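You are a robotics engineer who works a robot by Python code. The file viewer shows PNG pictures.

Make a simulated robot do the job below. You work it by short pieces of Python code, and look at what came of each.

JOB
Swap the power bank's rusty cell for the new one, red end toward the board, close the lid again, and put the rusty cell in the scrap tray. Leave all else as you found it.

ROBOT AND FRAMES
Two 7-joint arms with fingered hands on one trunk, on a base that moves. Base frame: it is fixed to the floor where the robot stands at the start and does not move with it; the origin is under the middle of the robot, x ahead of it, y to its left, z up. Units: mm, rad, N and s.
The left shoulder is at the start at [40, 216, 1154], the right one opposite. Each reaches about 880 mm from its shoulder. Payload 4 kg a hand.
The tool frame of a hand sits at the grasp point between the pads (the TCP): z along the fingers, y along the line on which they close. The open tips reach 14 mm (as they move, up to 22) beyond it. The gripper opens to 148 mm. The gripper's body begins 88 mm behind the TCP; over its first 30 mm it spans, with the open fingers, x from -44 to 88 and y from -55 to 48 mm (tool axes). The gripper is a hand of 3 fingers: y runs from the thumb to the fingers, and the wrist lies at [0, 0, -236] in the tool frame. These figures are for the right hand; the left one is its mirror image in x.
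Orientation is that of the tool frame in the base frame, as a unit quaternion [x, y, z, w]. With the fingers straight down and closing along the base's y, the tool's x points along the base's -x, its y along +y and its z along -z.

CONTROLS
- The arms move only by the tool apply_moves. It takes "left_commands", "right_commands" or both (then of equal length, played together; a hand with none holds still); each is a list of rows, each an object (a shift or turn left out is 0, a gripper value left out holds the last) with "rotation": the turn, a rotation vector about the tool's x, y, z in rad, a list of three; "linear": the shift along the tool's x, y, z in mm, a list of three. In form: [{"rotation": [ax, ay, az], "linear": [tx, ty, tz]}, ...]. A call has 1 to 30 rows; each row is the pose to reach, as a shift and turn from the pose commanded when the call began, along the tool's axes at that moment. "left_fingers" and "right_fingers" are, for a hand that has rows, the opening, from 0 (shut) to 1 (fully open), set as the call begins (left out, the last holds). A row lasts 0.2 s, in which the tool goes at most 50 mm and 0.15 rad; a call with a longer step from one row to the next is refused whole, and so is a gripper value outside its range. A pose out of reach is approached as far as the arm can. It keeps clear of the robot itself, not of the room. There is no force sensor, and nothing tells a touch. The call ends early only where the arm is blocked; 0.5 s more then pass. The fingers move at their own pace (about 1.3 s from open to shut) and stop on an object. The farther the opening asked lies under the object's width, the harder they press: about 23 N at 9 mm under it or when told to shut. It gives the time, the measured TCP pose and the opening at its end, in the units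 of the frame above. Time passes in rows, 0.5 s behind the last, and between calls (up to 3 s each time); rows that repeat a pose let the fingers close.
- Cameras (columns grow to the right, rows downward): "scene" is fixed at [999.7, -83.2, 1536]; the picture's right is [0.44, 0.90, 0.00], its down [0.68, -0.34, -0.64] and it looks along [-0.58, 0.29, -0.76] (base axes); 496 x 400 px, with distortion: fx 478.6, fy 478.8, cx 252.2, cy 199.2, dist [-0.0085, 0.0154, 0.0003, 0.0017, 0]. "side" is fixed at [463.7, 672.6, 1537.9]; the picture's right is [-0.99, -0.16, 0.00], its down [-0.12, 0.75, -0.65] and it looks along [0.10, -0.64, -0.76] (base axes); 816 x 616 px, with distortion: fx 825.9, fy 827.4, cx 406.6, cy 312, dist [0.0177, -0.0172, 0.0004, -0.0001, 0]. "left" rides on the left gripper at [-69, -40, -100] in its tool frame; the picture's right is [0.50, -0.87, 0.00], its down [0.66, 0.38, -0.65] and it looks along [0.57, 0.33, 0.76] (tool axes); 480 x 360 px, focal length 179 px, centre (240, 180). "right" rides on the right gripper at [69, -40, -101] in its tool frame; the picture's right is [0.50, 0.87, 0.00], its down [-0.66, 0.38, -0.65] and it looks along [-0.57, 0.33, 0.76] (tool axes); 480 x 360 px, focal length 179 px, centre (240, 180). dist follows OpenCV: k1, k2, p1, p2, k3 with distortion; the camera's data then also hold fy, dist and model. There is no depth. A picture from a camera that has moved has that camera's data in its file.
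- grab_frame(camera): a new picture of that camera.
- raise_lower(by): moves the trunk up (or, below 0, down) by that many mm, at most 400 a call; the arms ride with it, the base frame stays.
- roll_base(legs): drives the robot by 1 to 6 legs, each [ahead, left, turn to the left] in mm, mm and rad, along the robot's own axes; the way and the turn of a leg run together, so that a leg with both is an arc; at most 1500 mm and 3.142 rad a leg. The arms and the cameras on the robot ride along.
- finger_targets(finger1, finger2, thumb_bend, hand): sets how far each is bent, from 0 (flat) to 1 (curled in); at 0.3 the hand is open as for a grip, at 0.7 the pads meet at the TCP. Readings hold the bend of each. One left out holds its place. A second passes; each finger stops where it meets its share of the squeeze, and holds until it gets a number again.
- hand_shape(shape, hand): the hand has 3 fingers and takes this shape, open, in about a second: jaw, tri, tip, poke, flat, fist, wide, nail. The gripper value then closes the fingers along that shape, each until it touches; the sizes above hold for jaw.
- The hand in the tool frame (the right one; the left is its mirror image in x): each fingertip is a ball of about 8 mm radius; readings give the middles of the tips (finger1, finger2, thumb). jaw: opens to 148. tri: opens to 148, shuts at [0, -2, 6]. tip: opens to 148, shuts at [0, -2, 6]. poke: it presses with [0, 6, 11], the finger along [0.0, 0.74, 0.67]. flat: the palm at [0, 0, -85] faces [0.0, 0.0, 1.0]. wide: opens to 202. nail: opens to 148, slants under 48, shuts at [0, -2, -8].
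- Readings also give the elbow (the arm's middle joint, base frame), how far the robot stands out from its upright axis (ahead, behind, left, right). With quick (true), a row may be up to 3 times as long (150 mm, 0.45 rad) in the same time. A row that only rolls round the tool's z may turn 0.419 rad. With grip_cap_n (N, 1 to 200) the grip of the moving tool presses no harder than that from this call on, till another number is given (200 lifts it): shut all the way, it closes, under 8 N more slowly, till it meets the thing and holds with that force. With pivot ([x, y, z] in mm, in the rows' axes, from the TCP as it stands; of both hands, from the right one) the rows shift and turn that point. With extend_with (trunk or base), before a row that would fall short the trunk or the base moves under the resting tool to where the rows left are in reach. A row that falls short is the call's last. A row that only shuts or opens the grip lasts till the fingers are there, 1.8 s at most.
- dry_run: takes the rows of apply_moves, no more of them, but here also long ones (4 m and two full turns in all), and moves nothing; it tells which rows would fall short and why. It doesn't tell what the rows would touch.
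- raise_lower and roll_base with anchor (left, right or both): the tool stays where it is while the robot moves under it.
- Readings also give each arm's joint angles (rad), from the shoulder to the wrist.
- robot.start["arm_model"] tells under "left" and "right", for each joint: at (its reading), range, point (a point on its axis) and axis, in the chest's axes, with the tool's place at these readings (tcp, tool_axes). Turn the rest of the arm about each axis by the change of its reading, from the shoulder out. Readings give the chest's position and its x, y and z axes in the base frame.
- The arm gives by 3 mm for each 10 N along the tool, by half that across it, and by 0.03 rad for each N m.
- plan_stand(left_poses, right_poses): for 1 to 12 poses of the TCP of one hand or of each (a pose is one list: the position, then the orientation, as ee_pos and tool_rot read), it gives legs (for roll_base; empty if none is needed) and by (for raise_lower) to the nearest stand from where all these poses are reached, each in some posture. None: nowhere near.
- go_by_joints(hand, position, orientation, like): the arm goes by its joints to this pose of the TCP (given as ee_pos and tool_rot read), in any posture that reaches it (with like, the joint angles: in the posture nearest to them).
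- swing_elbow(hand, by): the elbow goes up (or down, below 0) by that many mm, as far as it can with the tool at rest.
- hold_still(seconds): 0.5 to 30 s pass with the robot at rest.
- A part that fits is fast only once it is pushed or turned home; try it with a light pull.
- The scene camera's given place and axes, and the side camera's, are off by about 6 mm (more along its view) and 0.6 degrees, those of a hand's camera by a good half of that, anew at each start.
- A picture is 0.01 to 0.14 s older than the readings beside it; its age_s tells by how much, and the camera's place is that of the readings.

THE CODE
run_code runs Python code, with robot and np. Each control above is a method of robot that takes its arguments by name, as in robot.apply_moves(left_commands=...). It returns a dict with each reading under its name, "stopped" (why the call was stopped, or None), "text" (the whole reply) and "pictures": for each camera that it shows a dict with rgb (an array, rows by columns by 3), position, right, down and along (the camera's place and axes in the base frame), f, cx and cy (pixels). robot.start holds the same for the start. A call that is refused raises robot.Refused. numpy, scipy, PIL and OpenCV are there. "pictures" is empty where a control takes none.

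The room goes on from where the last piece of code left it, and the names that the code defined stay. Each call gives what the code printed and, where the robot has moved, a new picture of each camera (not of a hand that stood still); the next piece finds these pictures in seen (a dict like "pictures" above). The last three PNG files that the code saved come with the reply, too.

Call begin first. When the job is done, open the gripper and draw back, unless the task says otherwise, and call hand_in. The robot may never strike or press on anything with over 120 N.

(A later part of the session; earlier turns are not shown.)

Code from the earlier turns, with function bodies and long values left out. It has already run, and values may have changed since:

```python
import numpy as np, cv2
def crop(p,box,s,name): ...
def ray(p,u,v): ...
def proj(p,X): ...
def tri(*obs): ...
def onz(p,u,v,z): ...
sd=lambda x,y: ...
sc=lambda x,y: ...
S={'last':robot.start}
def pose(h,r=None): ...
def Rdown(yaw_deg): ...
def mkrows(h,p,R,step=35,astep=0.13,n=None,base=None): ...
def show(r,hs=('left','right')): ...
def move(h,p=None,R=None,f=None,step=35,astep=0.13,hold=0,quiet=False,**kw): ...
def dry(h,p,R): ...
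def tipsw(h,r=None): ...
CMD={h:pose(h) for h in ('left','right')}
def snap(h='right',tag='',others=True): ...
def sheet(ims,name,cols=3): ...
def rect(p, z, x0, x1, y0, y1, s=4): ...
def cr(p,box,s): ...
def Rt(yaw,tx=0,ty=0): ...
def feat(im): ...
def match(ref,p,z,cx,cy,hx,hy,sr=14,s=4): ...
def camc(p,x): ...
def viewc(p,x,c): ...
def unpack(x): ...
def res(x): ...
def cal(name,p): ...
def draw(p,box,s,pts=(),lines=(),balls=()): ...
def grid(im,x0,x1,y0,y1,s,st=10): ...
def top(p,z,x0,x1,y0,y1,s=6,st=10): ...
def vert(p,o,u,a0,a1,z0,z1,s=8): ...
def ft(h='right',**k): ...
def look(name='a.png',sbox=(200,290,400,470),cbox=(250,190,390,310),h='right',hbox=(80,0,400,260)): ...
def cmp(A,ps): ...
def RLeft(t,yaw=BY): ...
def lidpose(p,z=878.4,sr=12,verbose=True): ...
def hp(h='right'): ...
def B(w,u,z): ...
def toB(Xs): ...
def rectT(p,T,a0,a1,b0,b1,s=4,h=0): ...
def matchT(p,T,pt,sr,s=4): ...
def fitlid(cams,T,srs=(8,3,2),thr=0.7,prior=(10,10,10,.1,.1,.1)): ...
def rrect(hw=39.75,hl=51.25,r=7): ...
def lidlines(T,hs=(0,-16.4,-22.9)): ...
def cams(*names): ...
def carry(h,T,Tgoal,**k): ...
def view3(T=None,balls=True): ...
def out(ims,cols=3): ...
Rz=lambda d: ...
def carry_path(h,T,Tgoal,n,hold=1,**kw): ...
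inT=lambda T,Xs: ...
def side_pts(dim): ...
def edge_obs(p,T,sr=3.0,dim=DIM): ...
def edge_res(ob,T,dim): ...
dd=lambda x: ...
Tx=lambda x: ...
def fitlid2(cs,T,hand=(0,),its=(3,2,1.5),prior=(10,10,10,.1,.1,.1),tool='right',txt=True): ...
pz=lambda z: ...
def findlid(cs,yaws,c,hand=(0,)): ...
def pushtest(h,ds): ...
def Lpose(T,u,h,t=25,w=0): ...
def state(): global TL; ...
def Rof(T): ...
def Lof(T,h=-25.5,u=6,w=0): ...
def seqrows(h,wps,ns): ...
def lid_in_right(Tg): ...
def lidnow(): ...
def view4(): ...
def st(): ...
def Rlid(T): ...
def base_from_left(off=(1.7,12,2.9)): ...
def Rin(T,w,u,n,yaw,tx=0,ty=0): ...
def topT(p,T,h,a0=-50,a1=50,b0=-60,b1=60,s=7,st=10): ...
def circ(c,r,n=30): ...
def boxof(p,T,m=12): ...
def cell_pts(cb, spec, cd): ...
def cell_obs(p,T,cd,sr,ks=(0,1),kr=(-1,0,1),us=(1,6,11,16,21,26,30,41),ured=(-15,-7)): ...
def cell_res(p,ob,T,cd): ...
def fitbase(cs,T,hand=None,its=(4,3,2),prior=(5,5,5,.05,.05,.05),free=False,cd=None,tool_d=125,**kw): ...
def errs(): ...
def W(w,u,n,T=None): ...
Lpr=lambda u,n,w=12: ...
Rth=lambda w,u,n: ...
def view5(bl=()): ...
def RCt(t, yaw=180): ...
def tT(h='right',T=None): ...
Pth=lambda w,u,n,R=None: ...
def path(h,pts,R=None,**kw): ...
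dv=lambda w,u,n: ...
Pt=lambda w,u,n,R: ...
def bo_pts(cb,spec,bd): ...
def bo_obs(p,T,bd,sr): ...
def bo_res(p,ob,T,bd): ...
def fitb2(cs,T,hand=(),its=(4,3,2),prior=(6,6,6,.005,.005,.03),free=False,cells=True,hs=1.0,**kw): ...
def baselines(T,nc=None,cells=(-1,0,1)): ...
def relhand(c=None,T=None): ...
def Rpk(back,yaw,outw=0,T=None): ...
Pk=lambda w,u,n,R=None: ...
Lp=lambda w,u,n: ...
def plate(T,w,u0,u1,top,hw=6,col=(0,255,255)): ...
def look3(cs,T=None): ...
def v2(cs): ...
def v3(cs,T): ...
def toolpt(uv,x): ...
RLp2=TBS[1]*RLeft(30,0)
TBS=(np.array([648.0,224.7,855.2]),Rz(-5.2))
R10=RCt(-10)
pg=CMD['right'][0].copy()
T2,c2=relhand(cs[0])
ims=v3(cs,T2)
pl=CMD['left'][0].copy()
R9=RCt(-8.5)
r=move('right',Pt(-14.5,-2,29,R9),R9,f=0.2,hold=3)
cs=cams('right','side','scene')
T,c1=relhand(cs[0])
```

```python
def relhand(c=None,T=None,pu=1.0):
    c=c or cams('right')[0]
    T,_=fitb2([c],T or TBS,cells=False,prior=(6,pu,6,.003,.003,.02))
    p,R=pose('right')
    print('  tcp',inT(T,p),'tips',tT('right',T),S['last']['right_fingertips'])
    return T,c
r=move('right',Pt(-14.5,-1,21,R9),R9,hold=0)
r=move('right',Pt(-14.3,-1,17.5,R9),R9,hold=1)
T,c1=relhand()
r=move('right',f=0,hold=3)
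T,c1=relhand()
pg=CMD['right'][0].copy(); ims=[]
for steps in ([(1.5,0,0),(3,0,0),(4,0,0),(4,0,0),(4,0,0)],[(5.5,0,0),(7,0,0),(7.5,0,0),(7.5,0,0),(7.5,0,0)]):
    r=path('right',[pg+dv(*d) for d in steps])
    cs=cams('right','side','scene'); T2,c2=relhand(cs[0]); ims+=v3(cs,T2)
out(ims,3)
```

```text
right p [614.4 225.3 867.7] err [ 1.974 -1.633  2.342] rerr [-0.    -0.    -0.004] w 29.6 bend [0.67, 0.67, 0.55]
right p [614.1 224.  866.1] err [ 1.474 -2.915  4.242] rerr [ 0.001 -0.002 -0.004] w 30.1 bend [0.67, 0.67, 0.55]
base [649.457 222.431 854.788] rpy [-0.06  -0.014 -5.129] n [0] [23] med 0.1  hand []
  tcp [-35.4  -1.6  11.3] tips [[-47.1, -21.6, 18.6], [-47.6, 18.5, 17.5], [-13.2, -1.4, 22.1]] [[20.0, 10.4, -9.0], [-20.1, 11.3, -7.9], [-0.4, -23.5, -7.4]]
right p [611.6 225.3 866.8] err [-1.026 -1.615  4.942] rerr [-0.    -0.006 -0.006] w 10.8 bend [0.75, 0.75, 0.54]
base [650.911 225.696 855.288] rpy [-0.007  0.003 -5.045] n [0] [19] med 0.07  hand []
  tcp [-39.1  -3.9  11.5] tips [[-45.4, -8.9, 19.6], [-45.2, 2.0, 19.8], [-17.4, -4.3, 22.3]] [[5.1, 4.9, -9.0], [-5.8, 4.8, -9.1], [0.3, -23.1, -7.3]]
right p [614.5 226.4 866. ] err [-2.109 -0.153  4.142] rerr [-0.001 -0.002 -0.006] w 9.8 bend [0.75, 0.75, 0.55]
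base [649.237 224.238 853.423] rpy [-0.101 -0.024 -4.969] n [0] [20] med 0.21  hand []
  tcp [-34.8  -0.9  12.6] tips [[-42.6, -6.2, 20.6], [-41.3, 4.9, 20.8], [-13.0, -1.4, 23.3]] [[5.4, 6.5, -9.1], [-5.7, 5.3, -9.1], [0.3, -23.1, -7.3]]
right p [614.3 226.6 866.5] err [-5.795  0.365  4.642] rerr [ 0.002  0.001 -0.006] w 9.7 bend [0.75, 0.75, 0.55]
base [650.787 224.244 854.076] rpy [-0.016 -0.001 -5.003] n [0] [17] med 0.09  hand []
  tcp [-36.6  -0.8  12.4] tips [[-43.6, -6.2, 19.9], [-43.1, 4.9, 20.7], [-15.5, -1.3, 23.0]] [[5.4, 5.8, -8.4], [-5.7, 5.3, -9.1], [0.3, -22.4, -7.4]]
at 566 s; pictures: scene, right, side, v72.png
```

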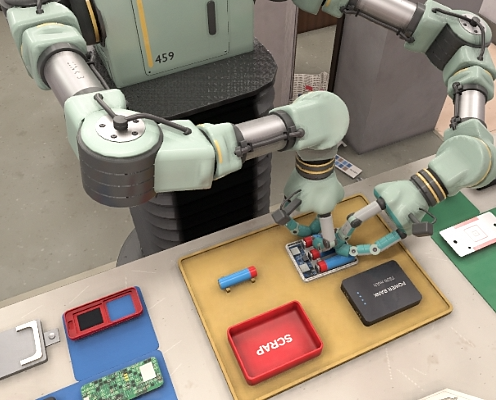

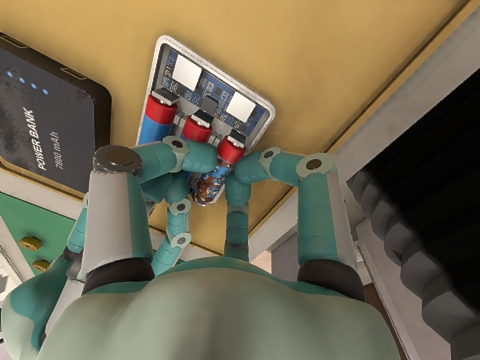

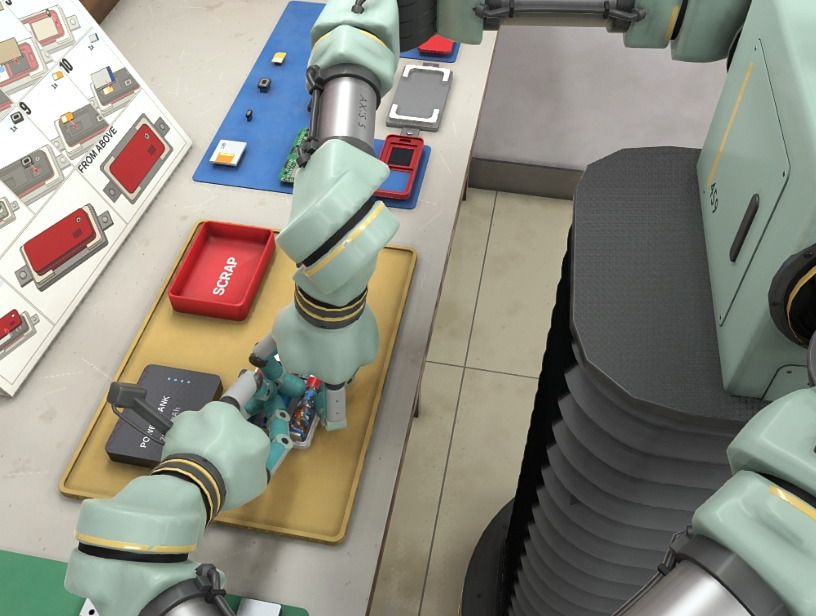

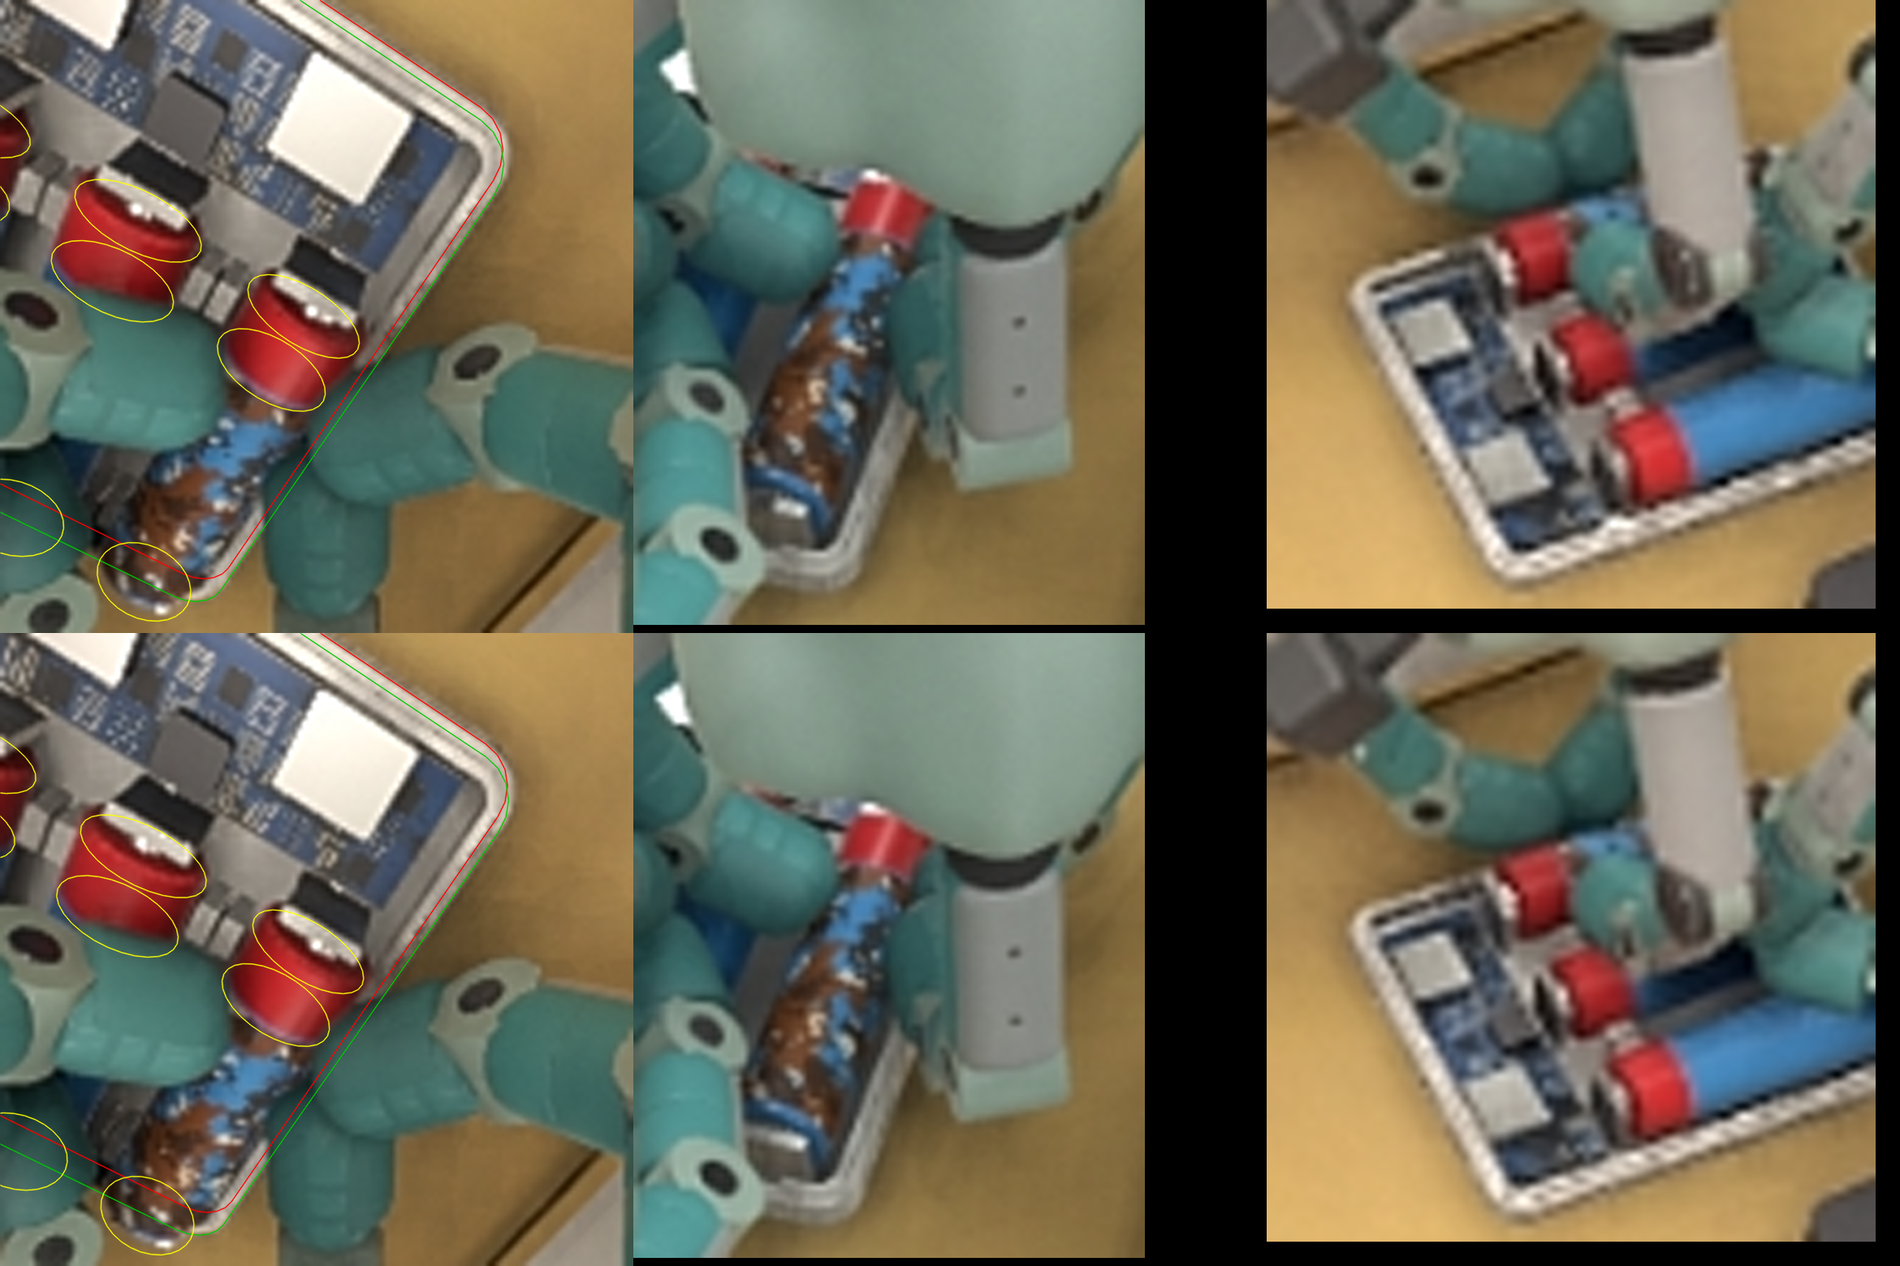

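```python
r=path('right',[pg+dv(*d) for d in [(7,0,2.5),(7,0,5),(7,0,7.5),(7,0,10),(7,0,10)]]); print(r['right_fingertips'])
cs=cams('right','side','scene'); T2,c2=relhand(cs[0]); ims=v3(cs,T2)
out(ims,3)
```

```text
right p [615.7 225.5 868.8] err [-3.897 -0.781 -3.058] rerr [-0.003  0.011  0.001] w 8.5 bend [0.74, 0.75, 0.56]
[[5.4, 5.8, -8.4], [-5.2, 5.7, -7.6], [0.3, -22.4, -7.4]]
base [649.733 224.601 854.838] rpy [-0.032 -0.    -4.846] n [0] [19] med 0.09  hand []
  tcp [-34.  -2.  14.] tips [[-40.9, -7.3, 21.5], [-40.6, 3.3, 20.7], [-12.8, -2.4, 24.4]] [[5.4, 5.8, -8.4], [-5.2, 5.7, -7.6], [0.3, -22.4, -7.4]]
at 567 s; pictures: scene, side, v73.png
```

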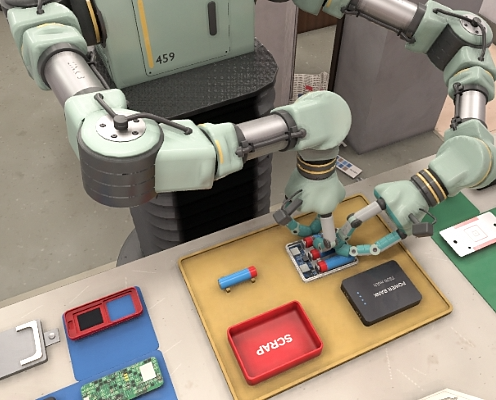

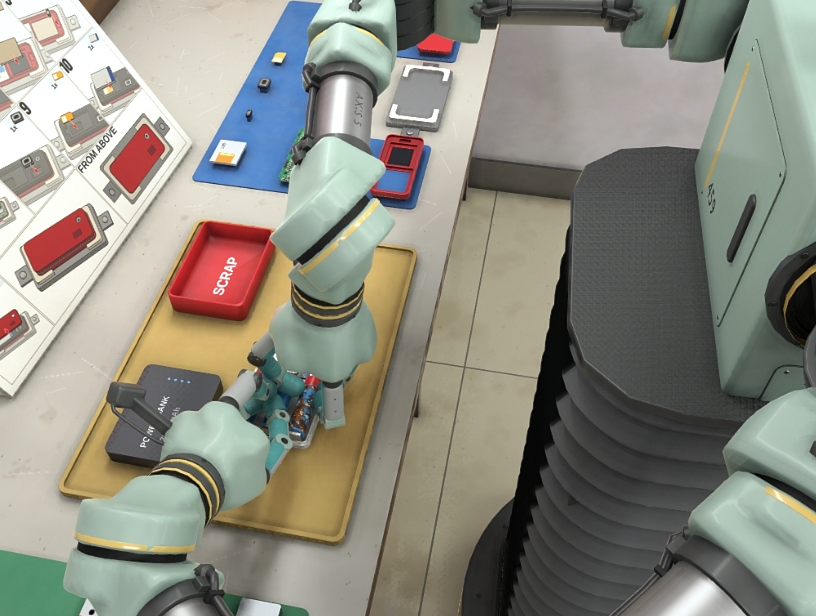

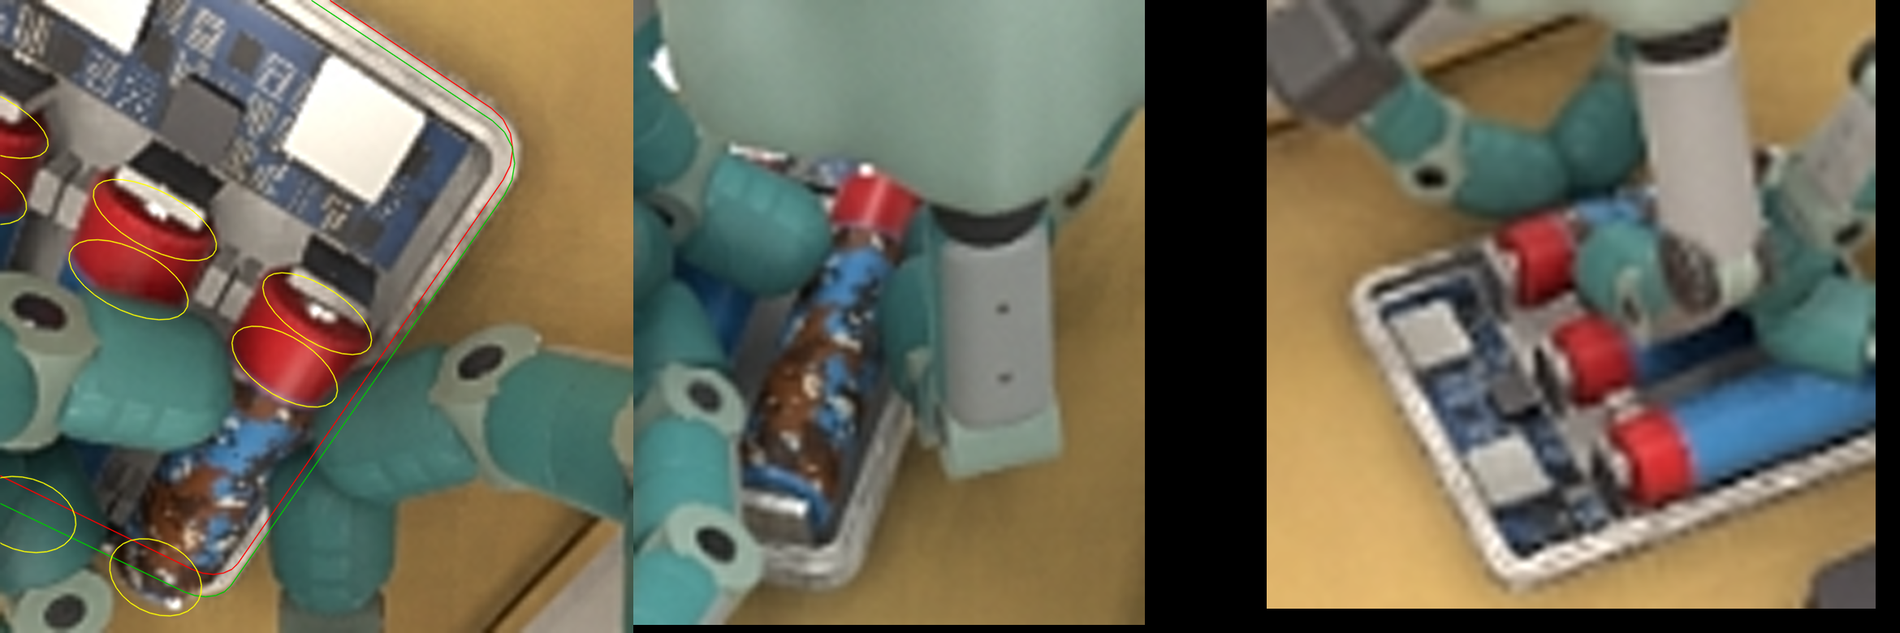

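```python
r=path('right',[pg+dv(*d) for d in [(8,0,12),(8.5,0,14),(8.5,0,14)]]); print(r['right_fingertips'])
cs=cams('right','side','scene'); T2,c2=relhand(cs[0]); ims=v3(cs,T2)
out(ims,3)
```

```text
right p [617.9 224.7 873.2] err [-3.191 -1.445 -2.658] rerr [-0.006  0.011  0.005] w 7.7 bend [0.74, 0.75, 0.56]
[[5.4, 5.8, -8.4], [-4.8, 6.9, -7.7], [0.0, -22.0, -5.8]]
base [651.372 223.435 855.475] rpy [-0.041 -0.002 -3.578] n [0] [18] med 0.15  hand []
  tcp [-33.5  -0.8  17.7] tips [[-40.5, -6.0, 25.3], [-41.3, 4.2, 24.4], [-12.5, -1.3, 26.5]] [[5.4, 5.8, -8.4], [-4.8, 6.9, -7.7], [0.0, -22.0, -5.8]]
at 568 s; pictures: scene, right, side, v74.png
```

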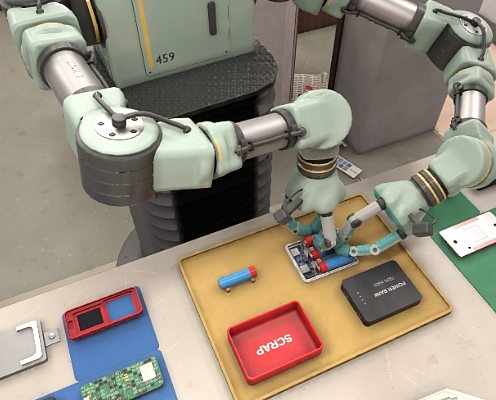

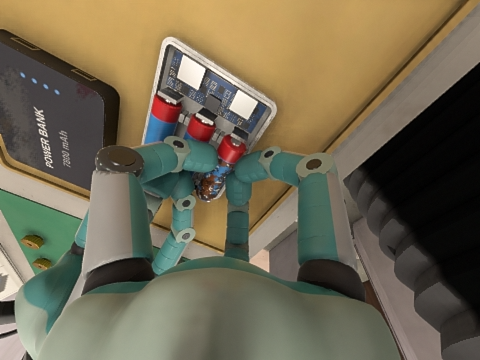

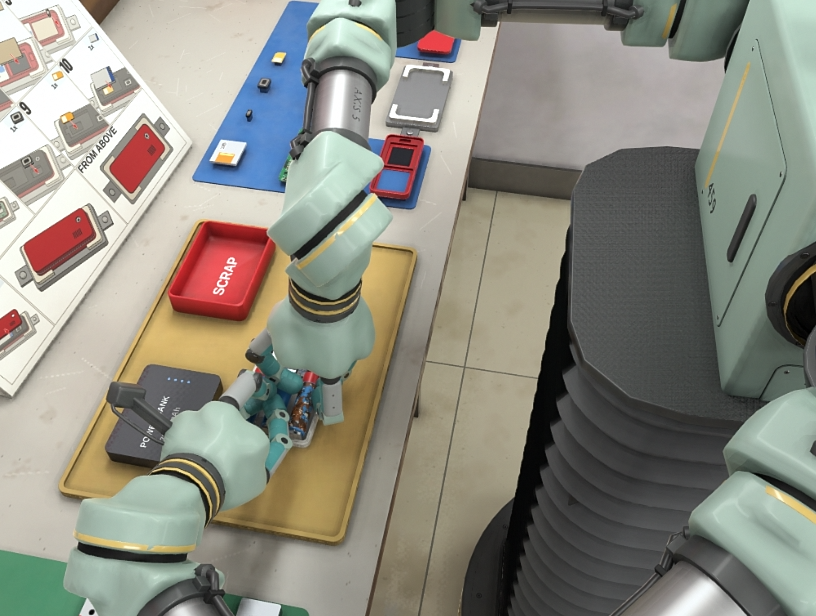

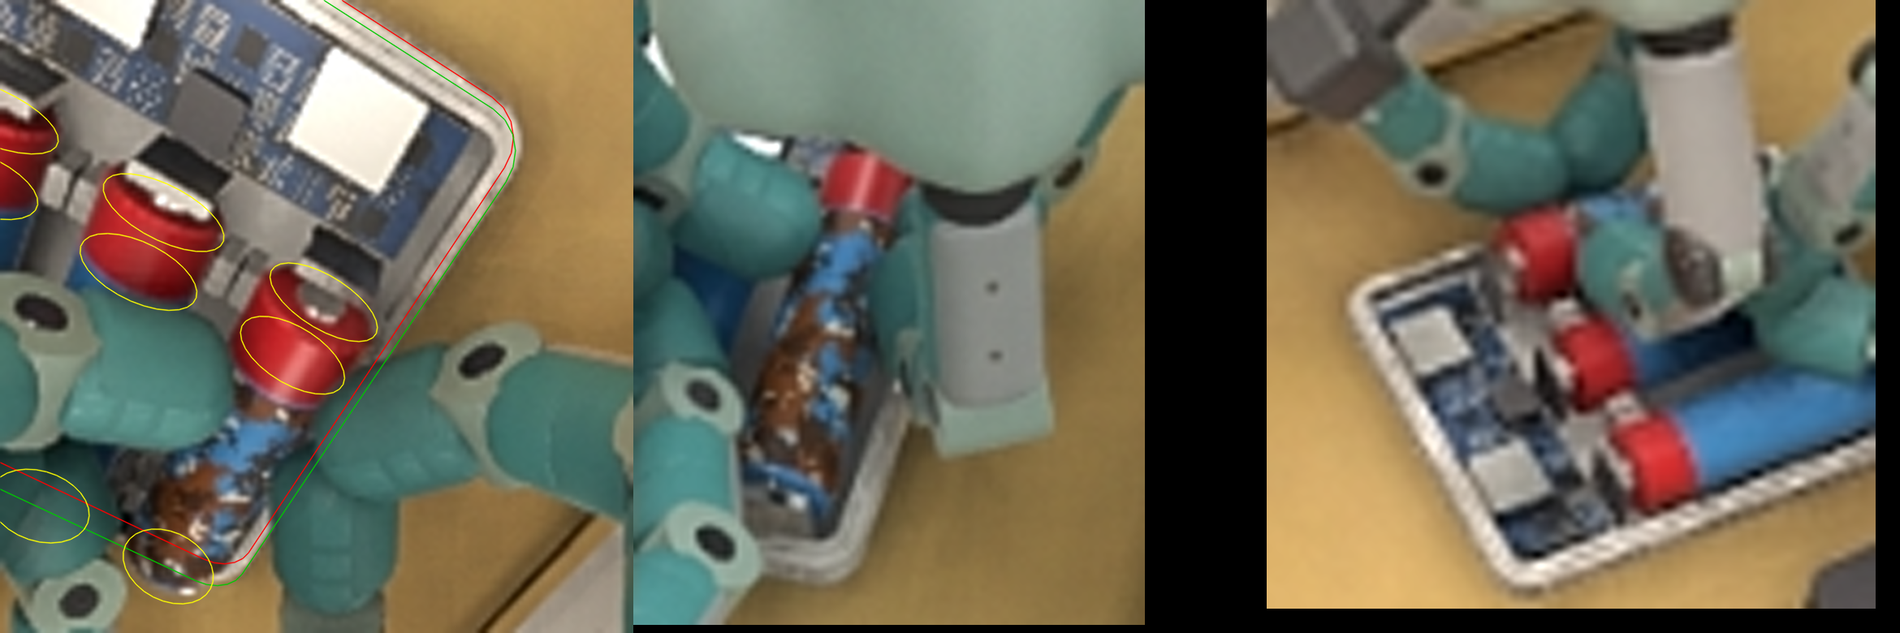

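```python
r=path('right',[pg+dv(*d) for d in [(8.5,0,15.5),(8.5,0,17),(8.5,0,17)]]); print(r['right_fingertips'])
cs=cams('right','side','scene'); T2,c2=relhand(cs[0]); ims=v3(cs,T2)
out(ims,3)
```

```text
right p [617.7 225.9 875.5] err [-3.391 -0.245 -3.358] rerr [-0.003  0.011  0.001] w 7.5 bend [0.74, 0.75, 0.56]
[[5.4, 5.8, -8.4], [-4.5, 5.9, -7.8], [0.0, -22.0, -5.8]]
base [651.4   222.496 856.604] rpy [-2.285  0.029 -3.586] n [0] [28] med 0.17  hand []
  tcp [-33.9   0.5  18.9] tips [[-40.9, -4.9, 26.2], [-40.6, 5.0, 26.0], [-12.9, -0.3, 27.7]] [[5.4, 5.8, -8.4], [-4.5, 5.9, -7.8], [0.0, -22.0, -5.8]]
at 568 s; pictures: scene, side, v75.png
```

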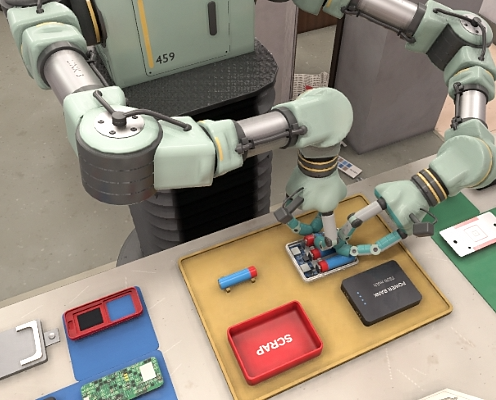

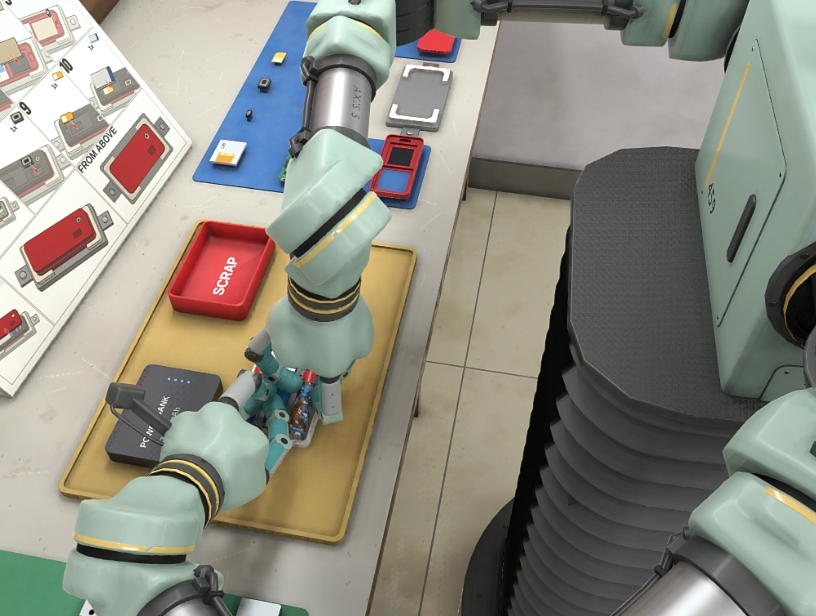

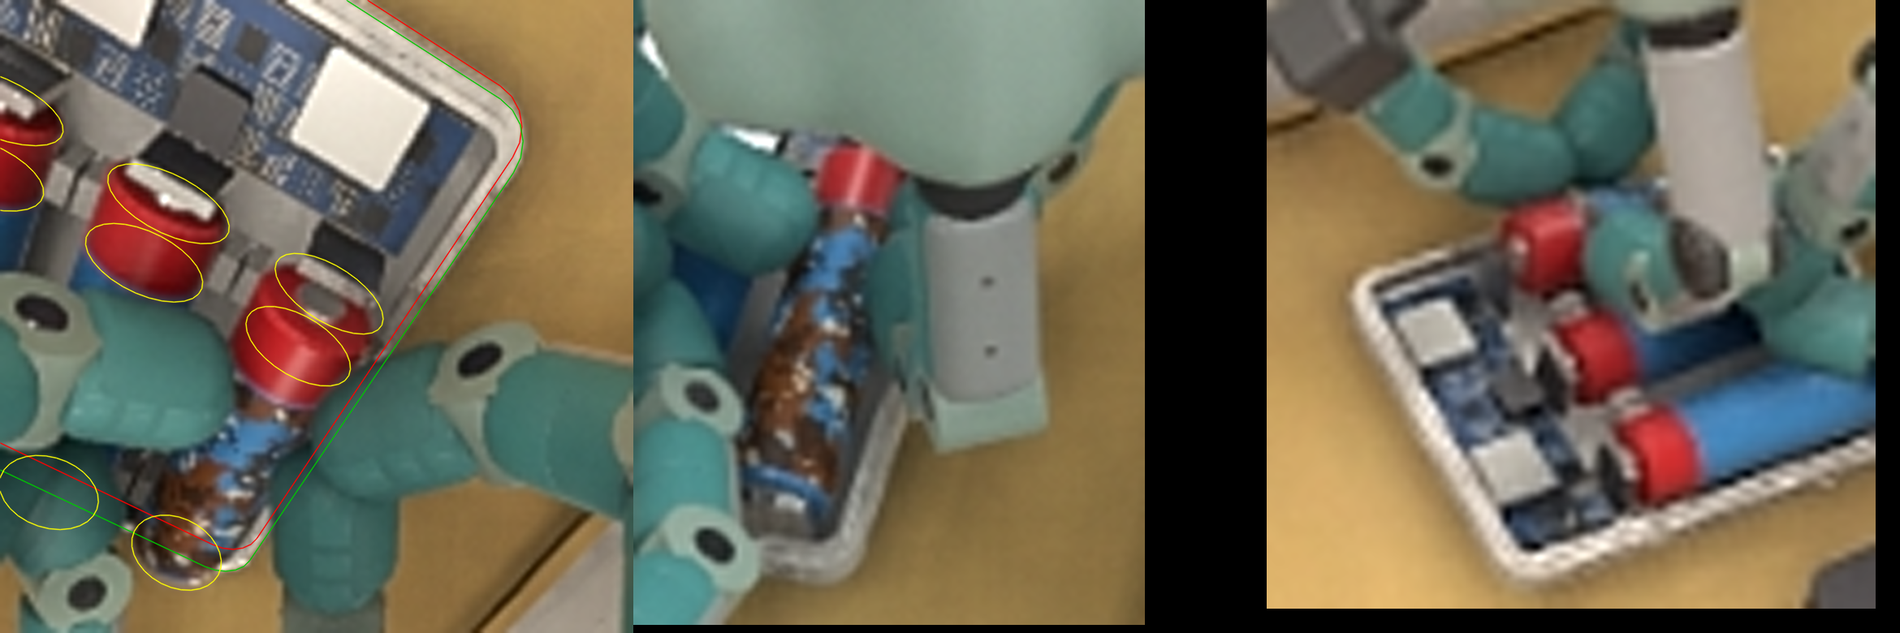

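```python
r=move('left',Lp(8.5,28,13.5),RLp2,hold=1); print(tT('left'), r['right_grip_width'], pose('right')[0]-CMD['right'][0])
cs=cams('right','side','scene'); T2,_=fitb2(cs[:1],TBS,cells=False,prior=(6,2,6,.05,.01,.03)); ims=v3(cs,T2)
out(ims,3)
```

```text
left p [661.5 255.1 884.9] err [ 1.847 -0.063 10.485] rerr [-0.004 -0.008 -0.002] w 0.0 bend [0.72, 0.72, 0.7]
[[14.7, 25.1, 28.7], [5.6, 25.8, 30.1], [10.6, 19.6, 36.4]] 7.4 [-3.391 -0.445 -3.658]
base [651.613 224.384 856.235] rpy [-2.211  0.028 -3.569] n [0] [18] med 0.17  hand []
at 569 s; pictures: scene, side, v76.png
```

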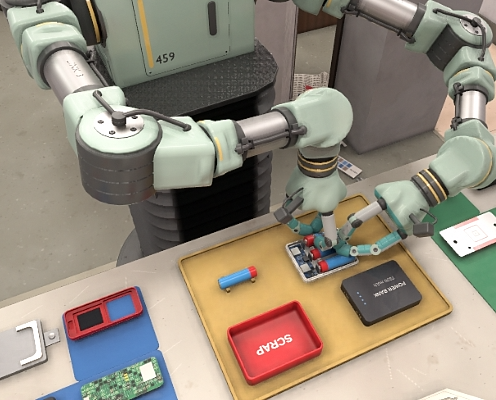

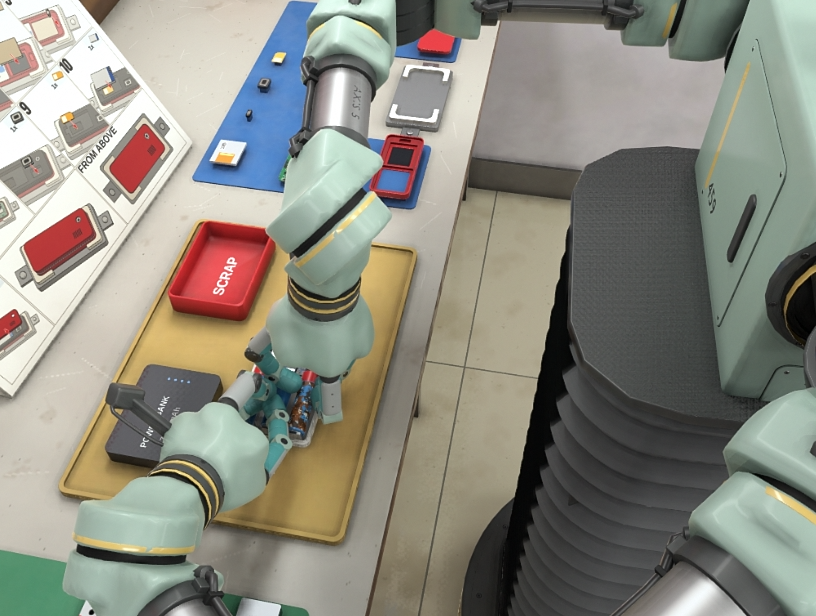

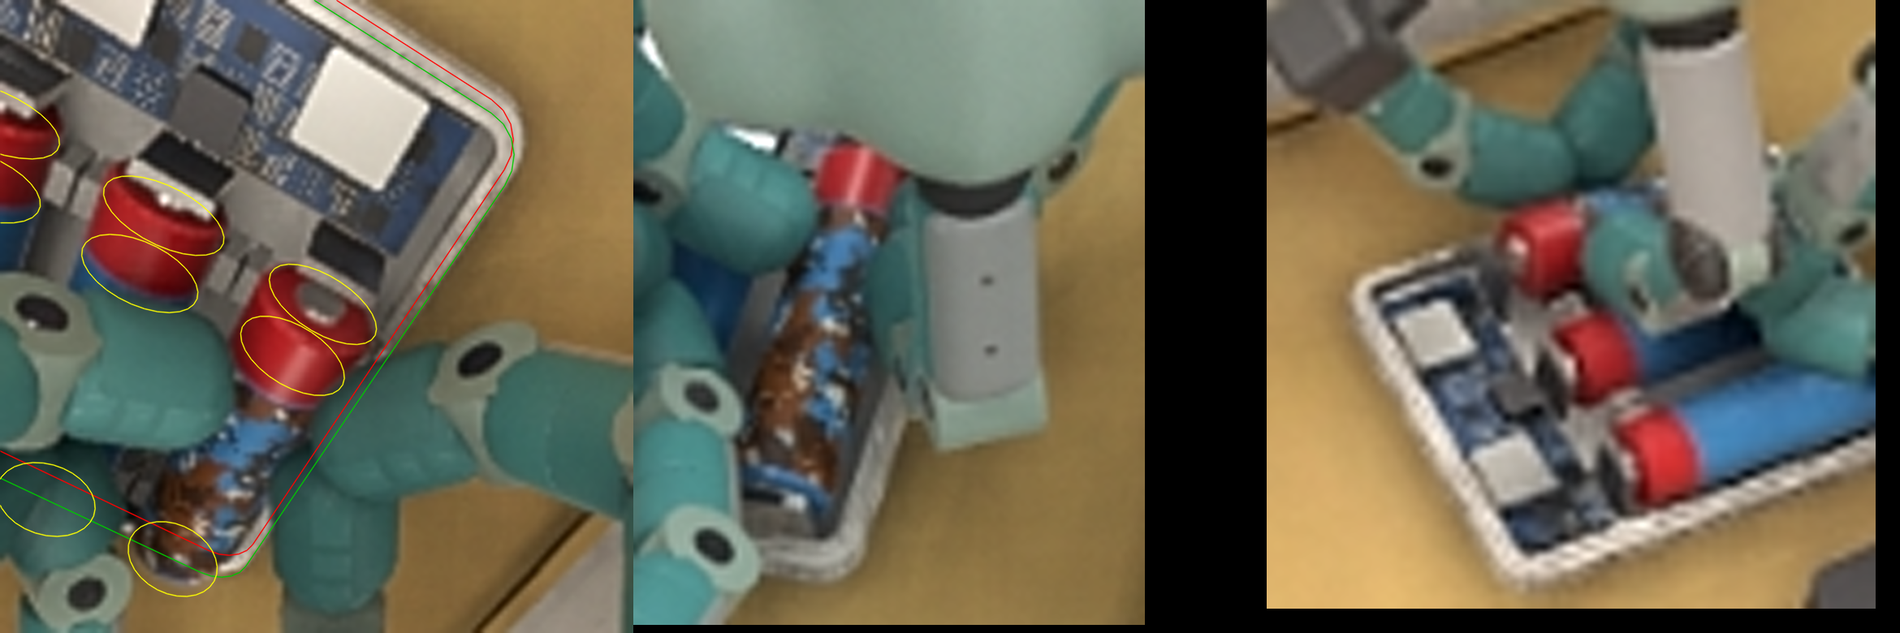

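```python
r=path('right',[pg+dv(*d) for d in [(7.5,0,16),(6.3,0,15.3),(5,0,15),(4,0,15),(4,0,15)]]); print(r['right_fingertips'])
cs=cams('right','side','scene'); T2,_=fitb2(cs[:1],TBS,cells=False,prior=(6,2,6,.05,.01,.03)); ims=v3(cs,T2); print(tT('right',T2))
out(ims,3)
```

```text
right p [616.6 225.4 873.2] err [-0.009 -1.153 -3.658] rerr [-0.001  0.007 -0.002] w 6.9 bend [0.75, 0.75, 0.56]
[[5.9, 4.4, -7.9], [-4.5, 5.9, -7.8], [-1.0, -22.1, -5.7]]
base [650.161 224.448 854.159] rpy [-0.91  0.01 -4.09] n [0] [20] med 0.09  hand []
[[-39.1, -7.6, 26.1], [-40.4, 2.8, 26.0], [-12.5, -1.3, 27.8]]
at 570 s; pictures: scene, side, v77.png
```

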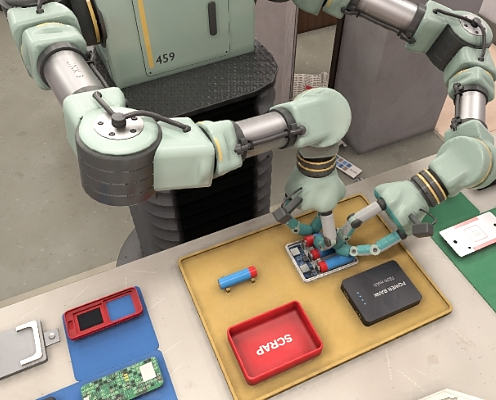

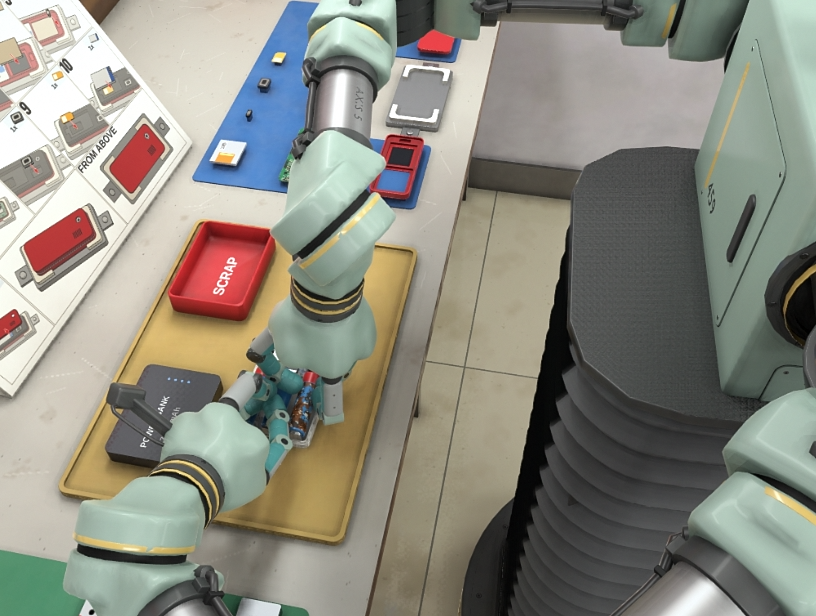

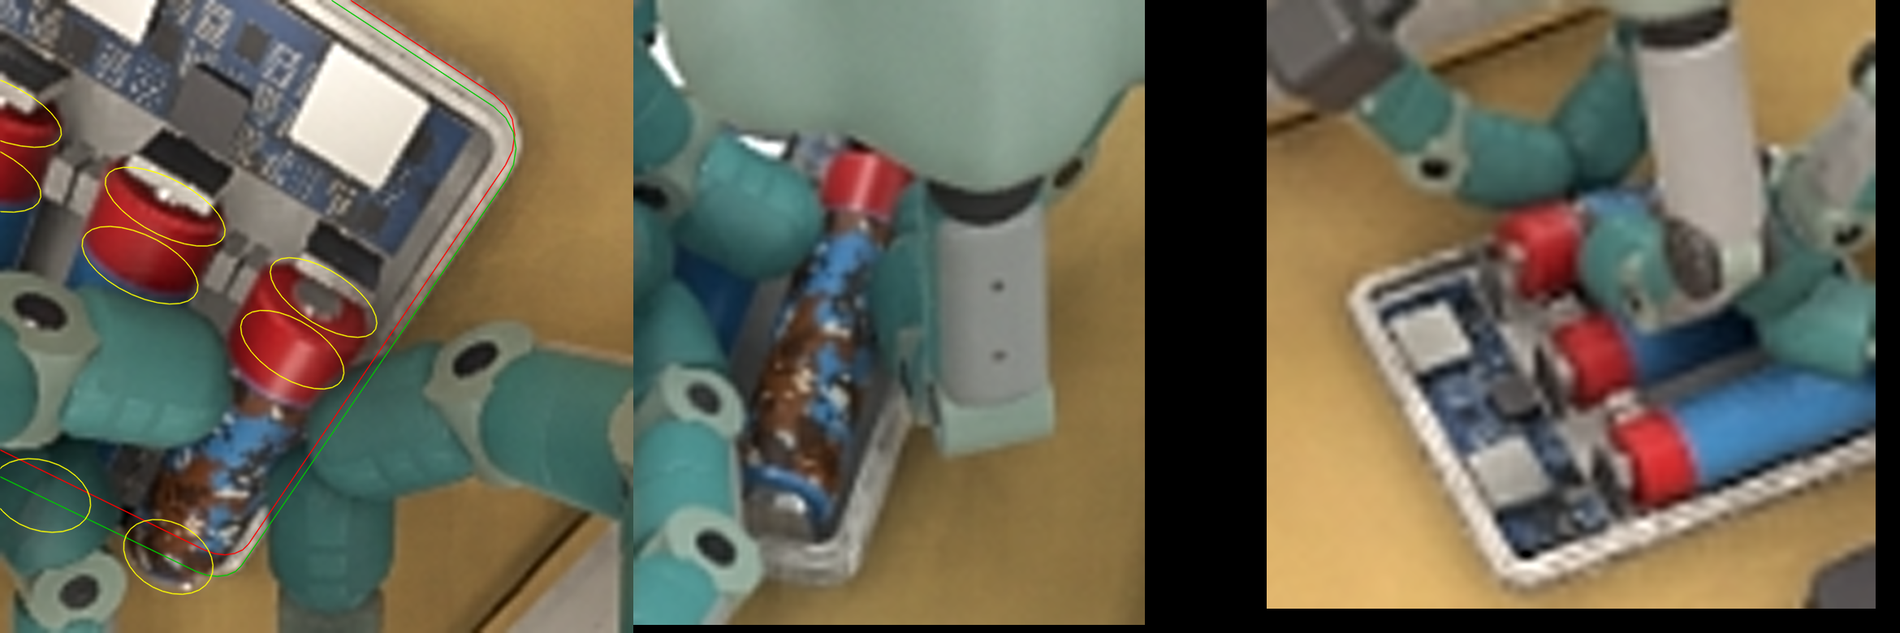

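```python
import inspect
cs=view5()
out([cr(cs[0],(0,0,480,360),2),cr(cs[1],(150,250,500,550),3),cr(cs[2],(200,130,420,330),4),cr(cs[3],(0,0,480,360),2)],2)
```

```text
at 570 s; pictures: v78.png, v79.png
```

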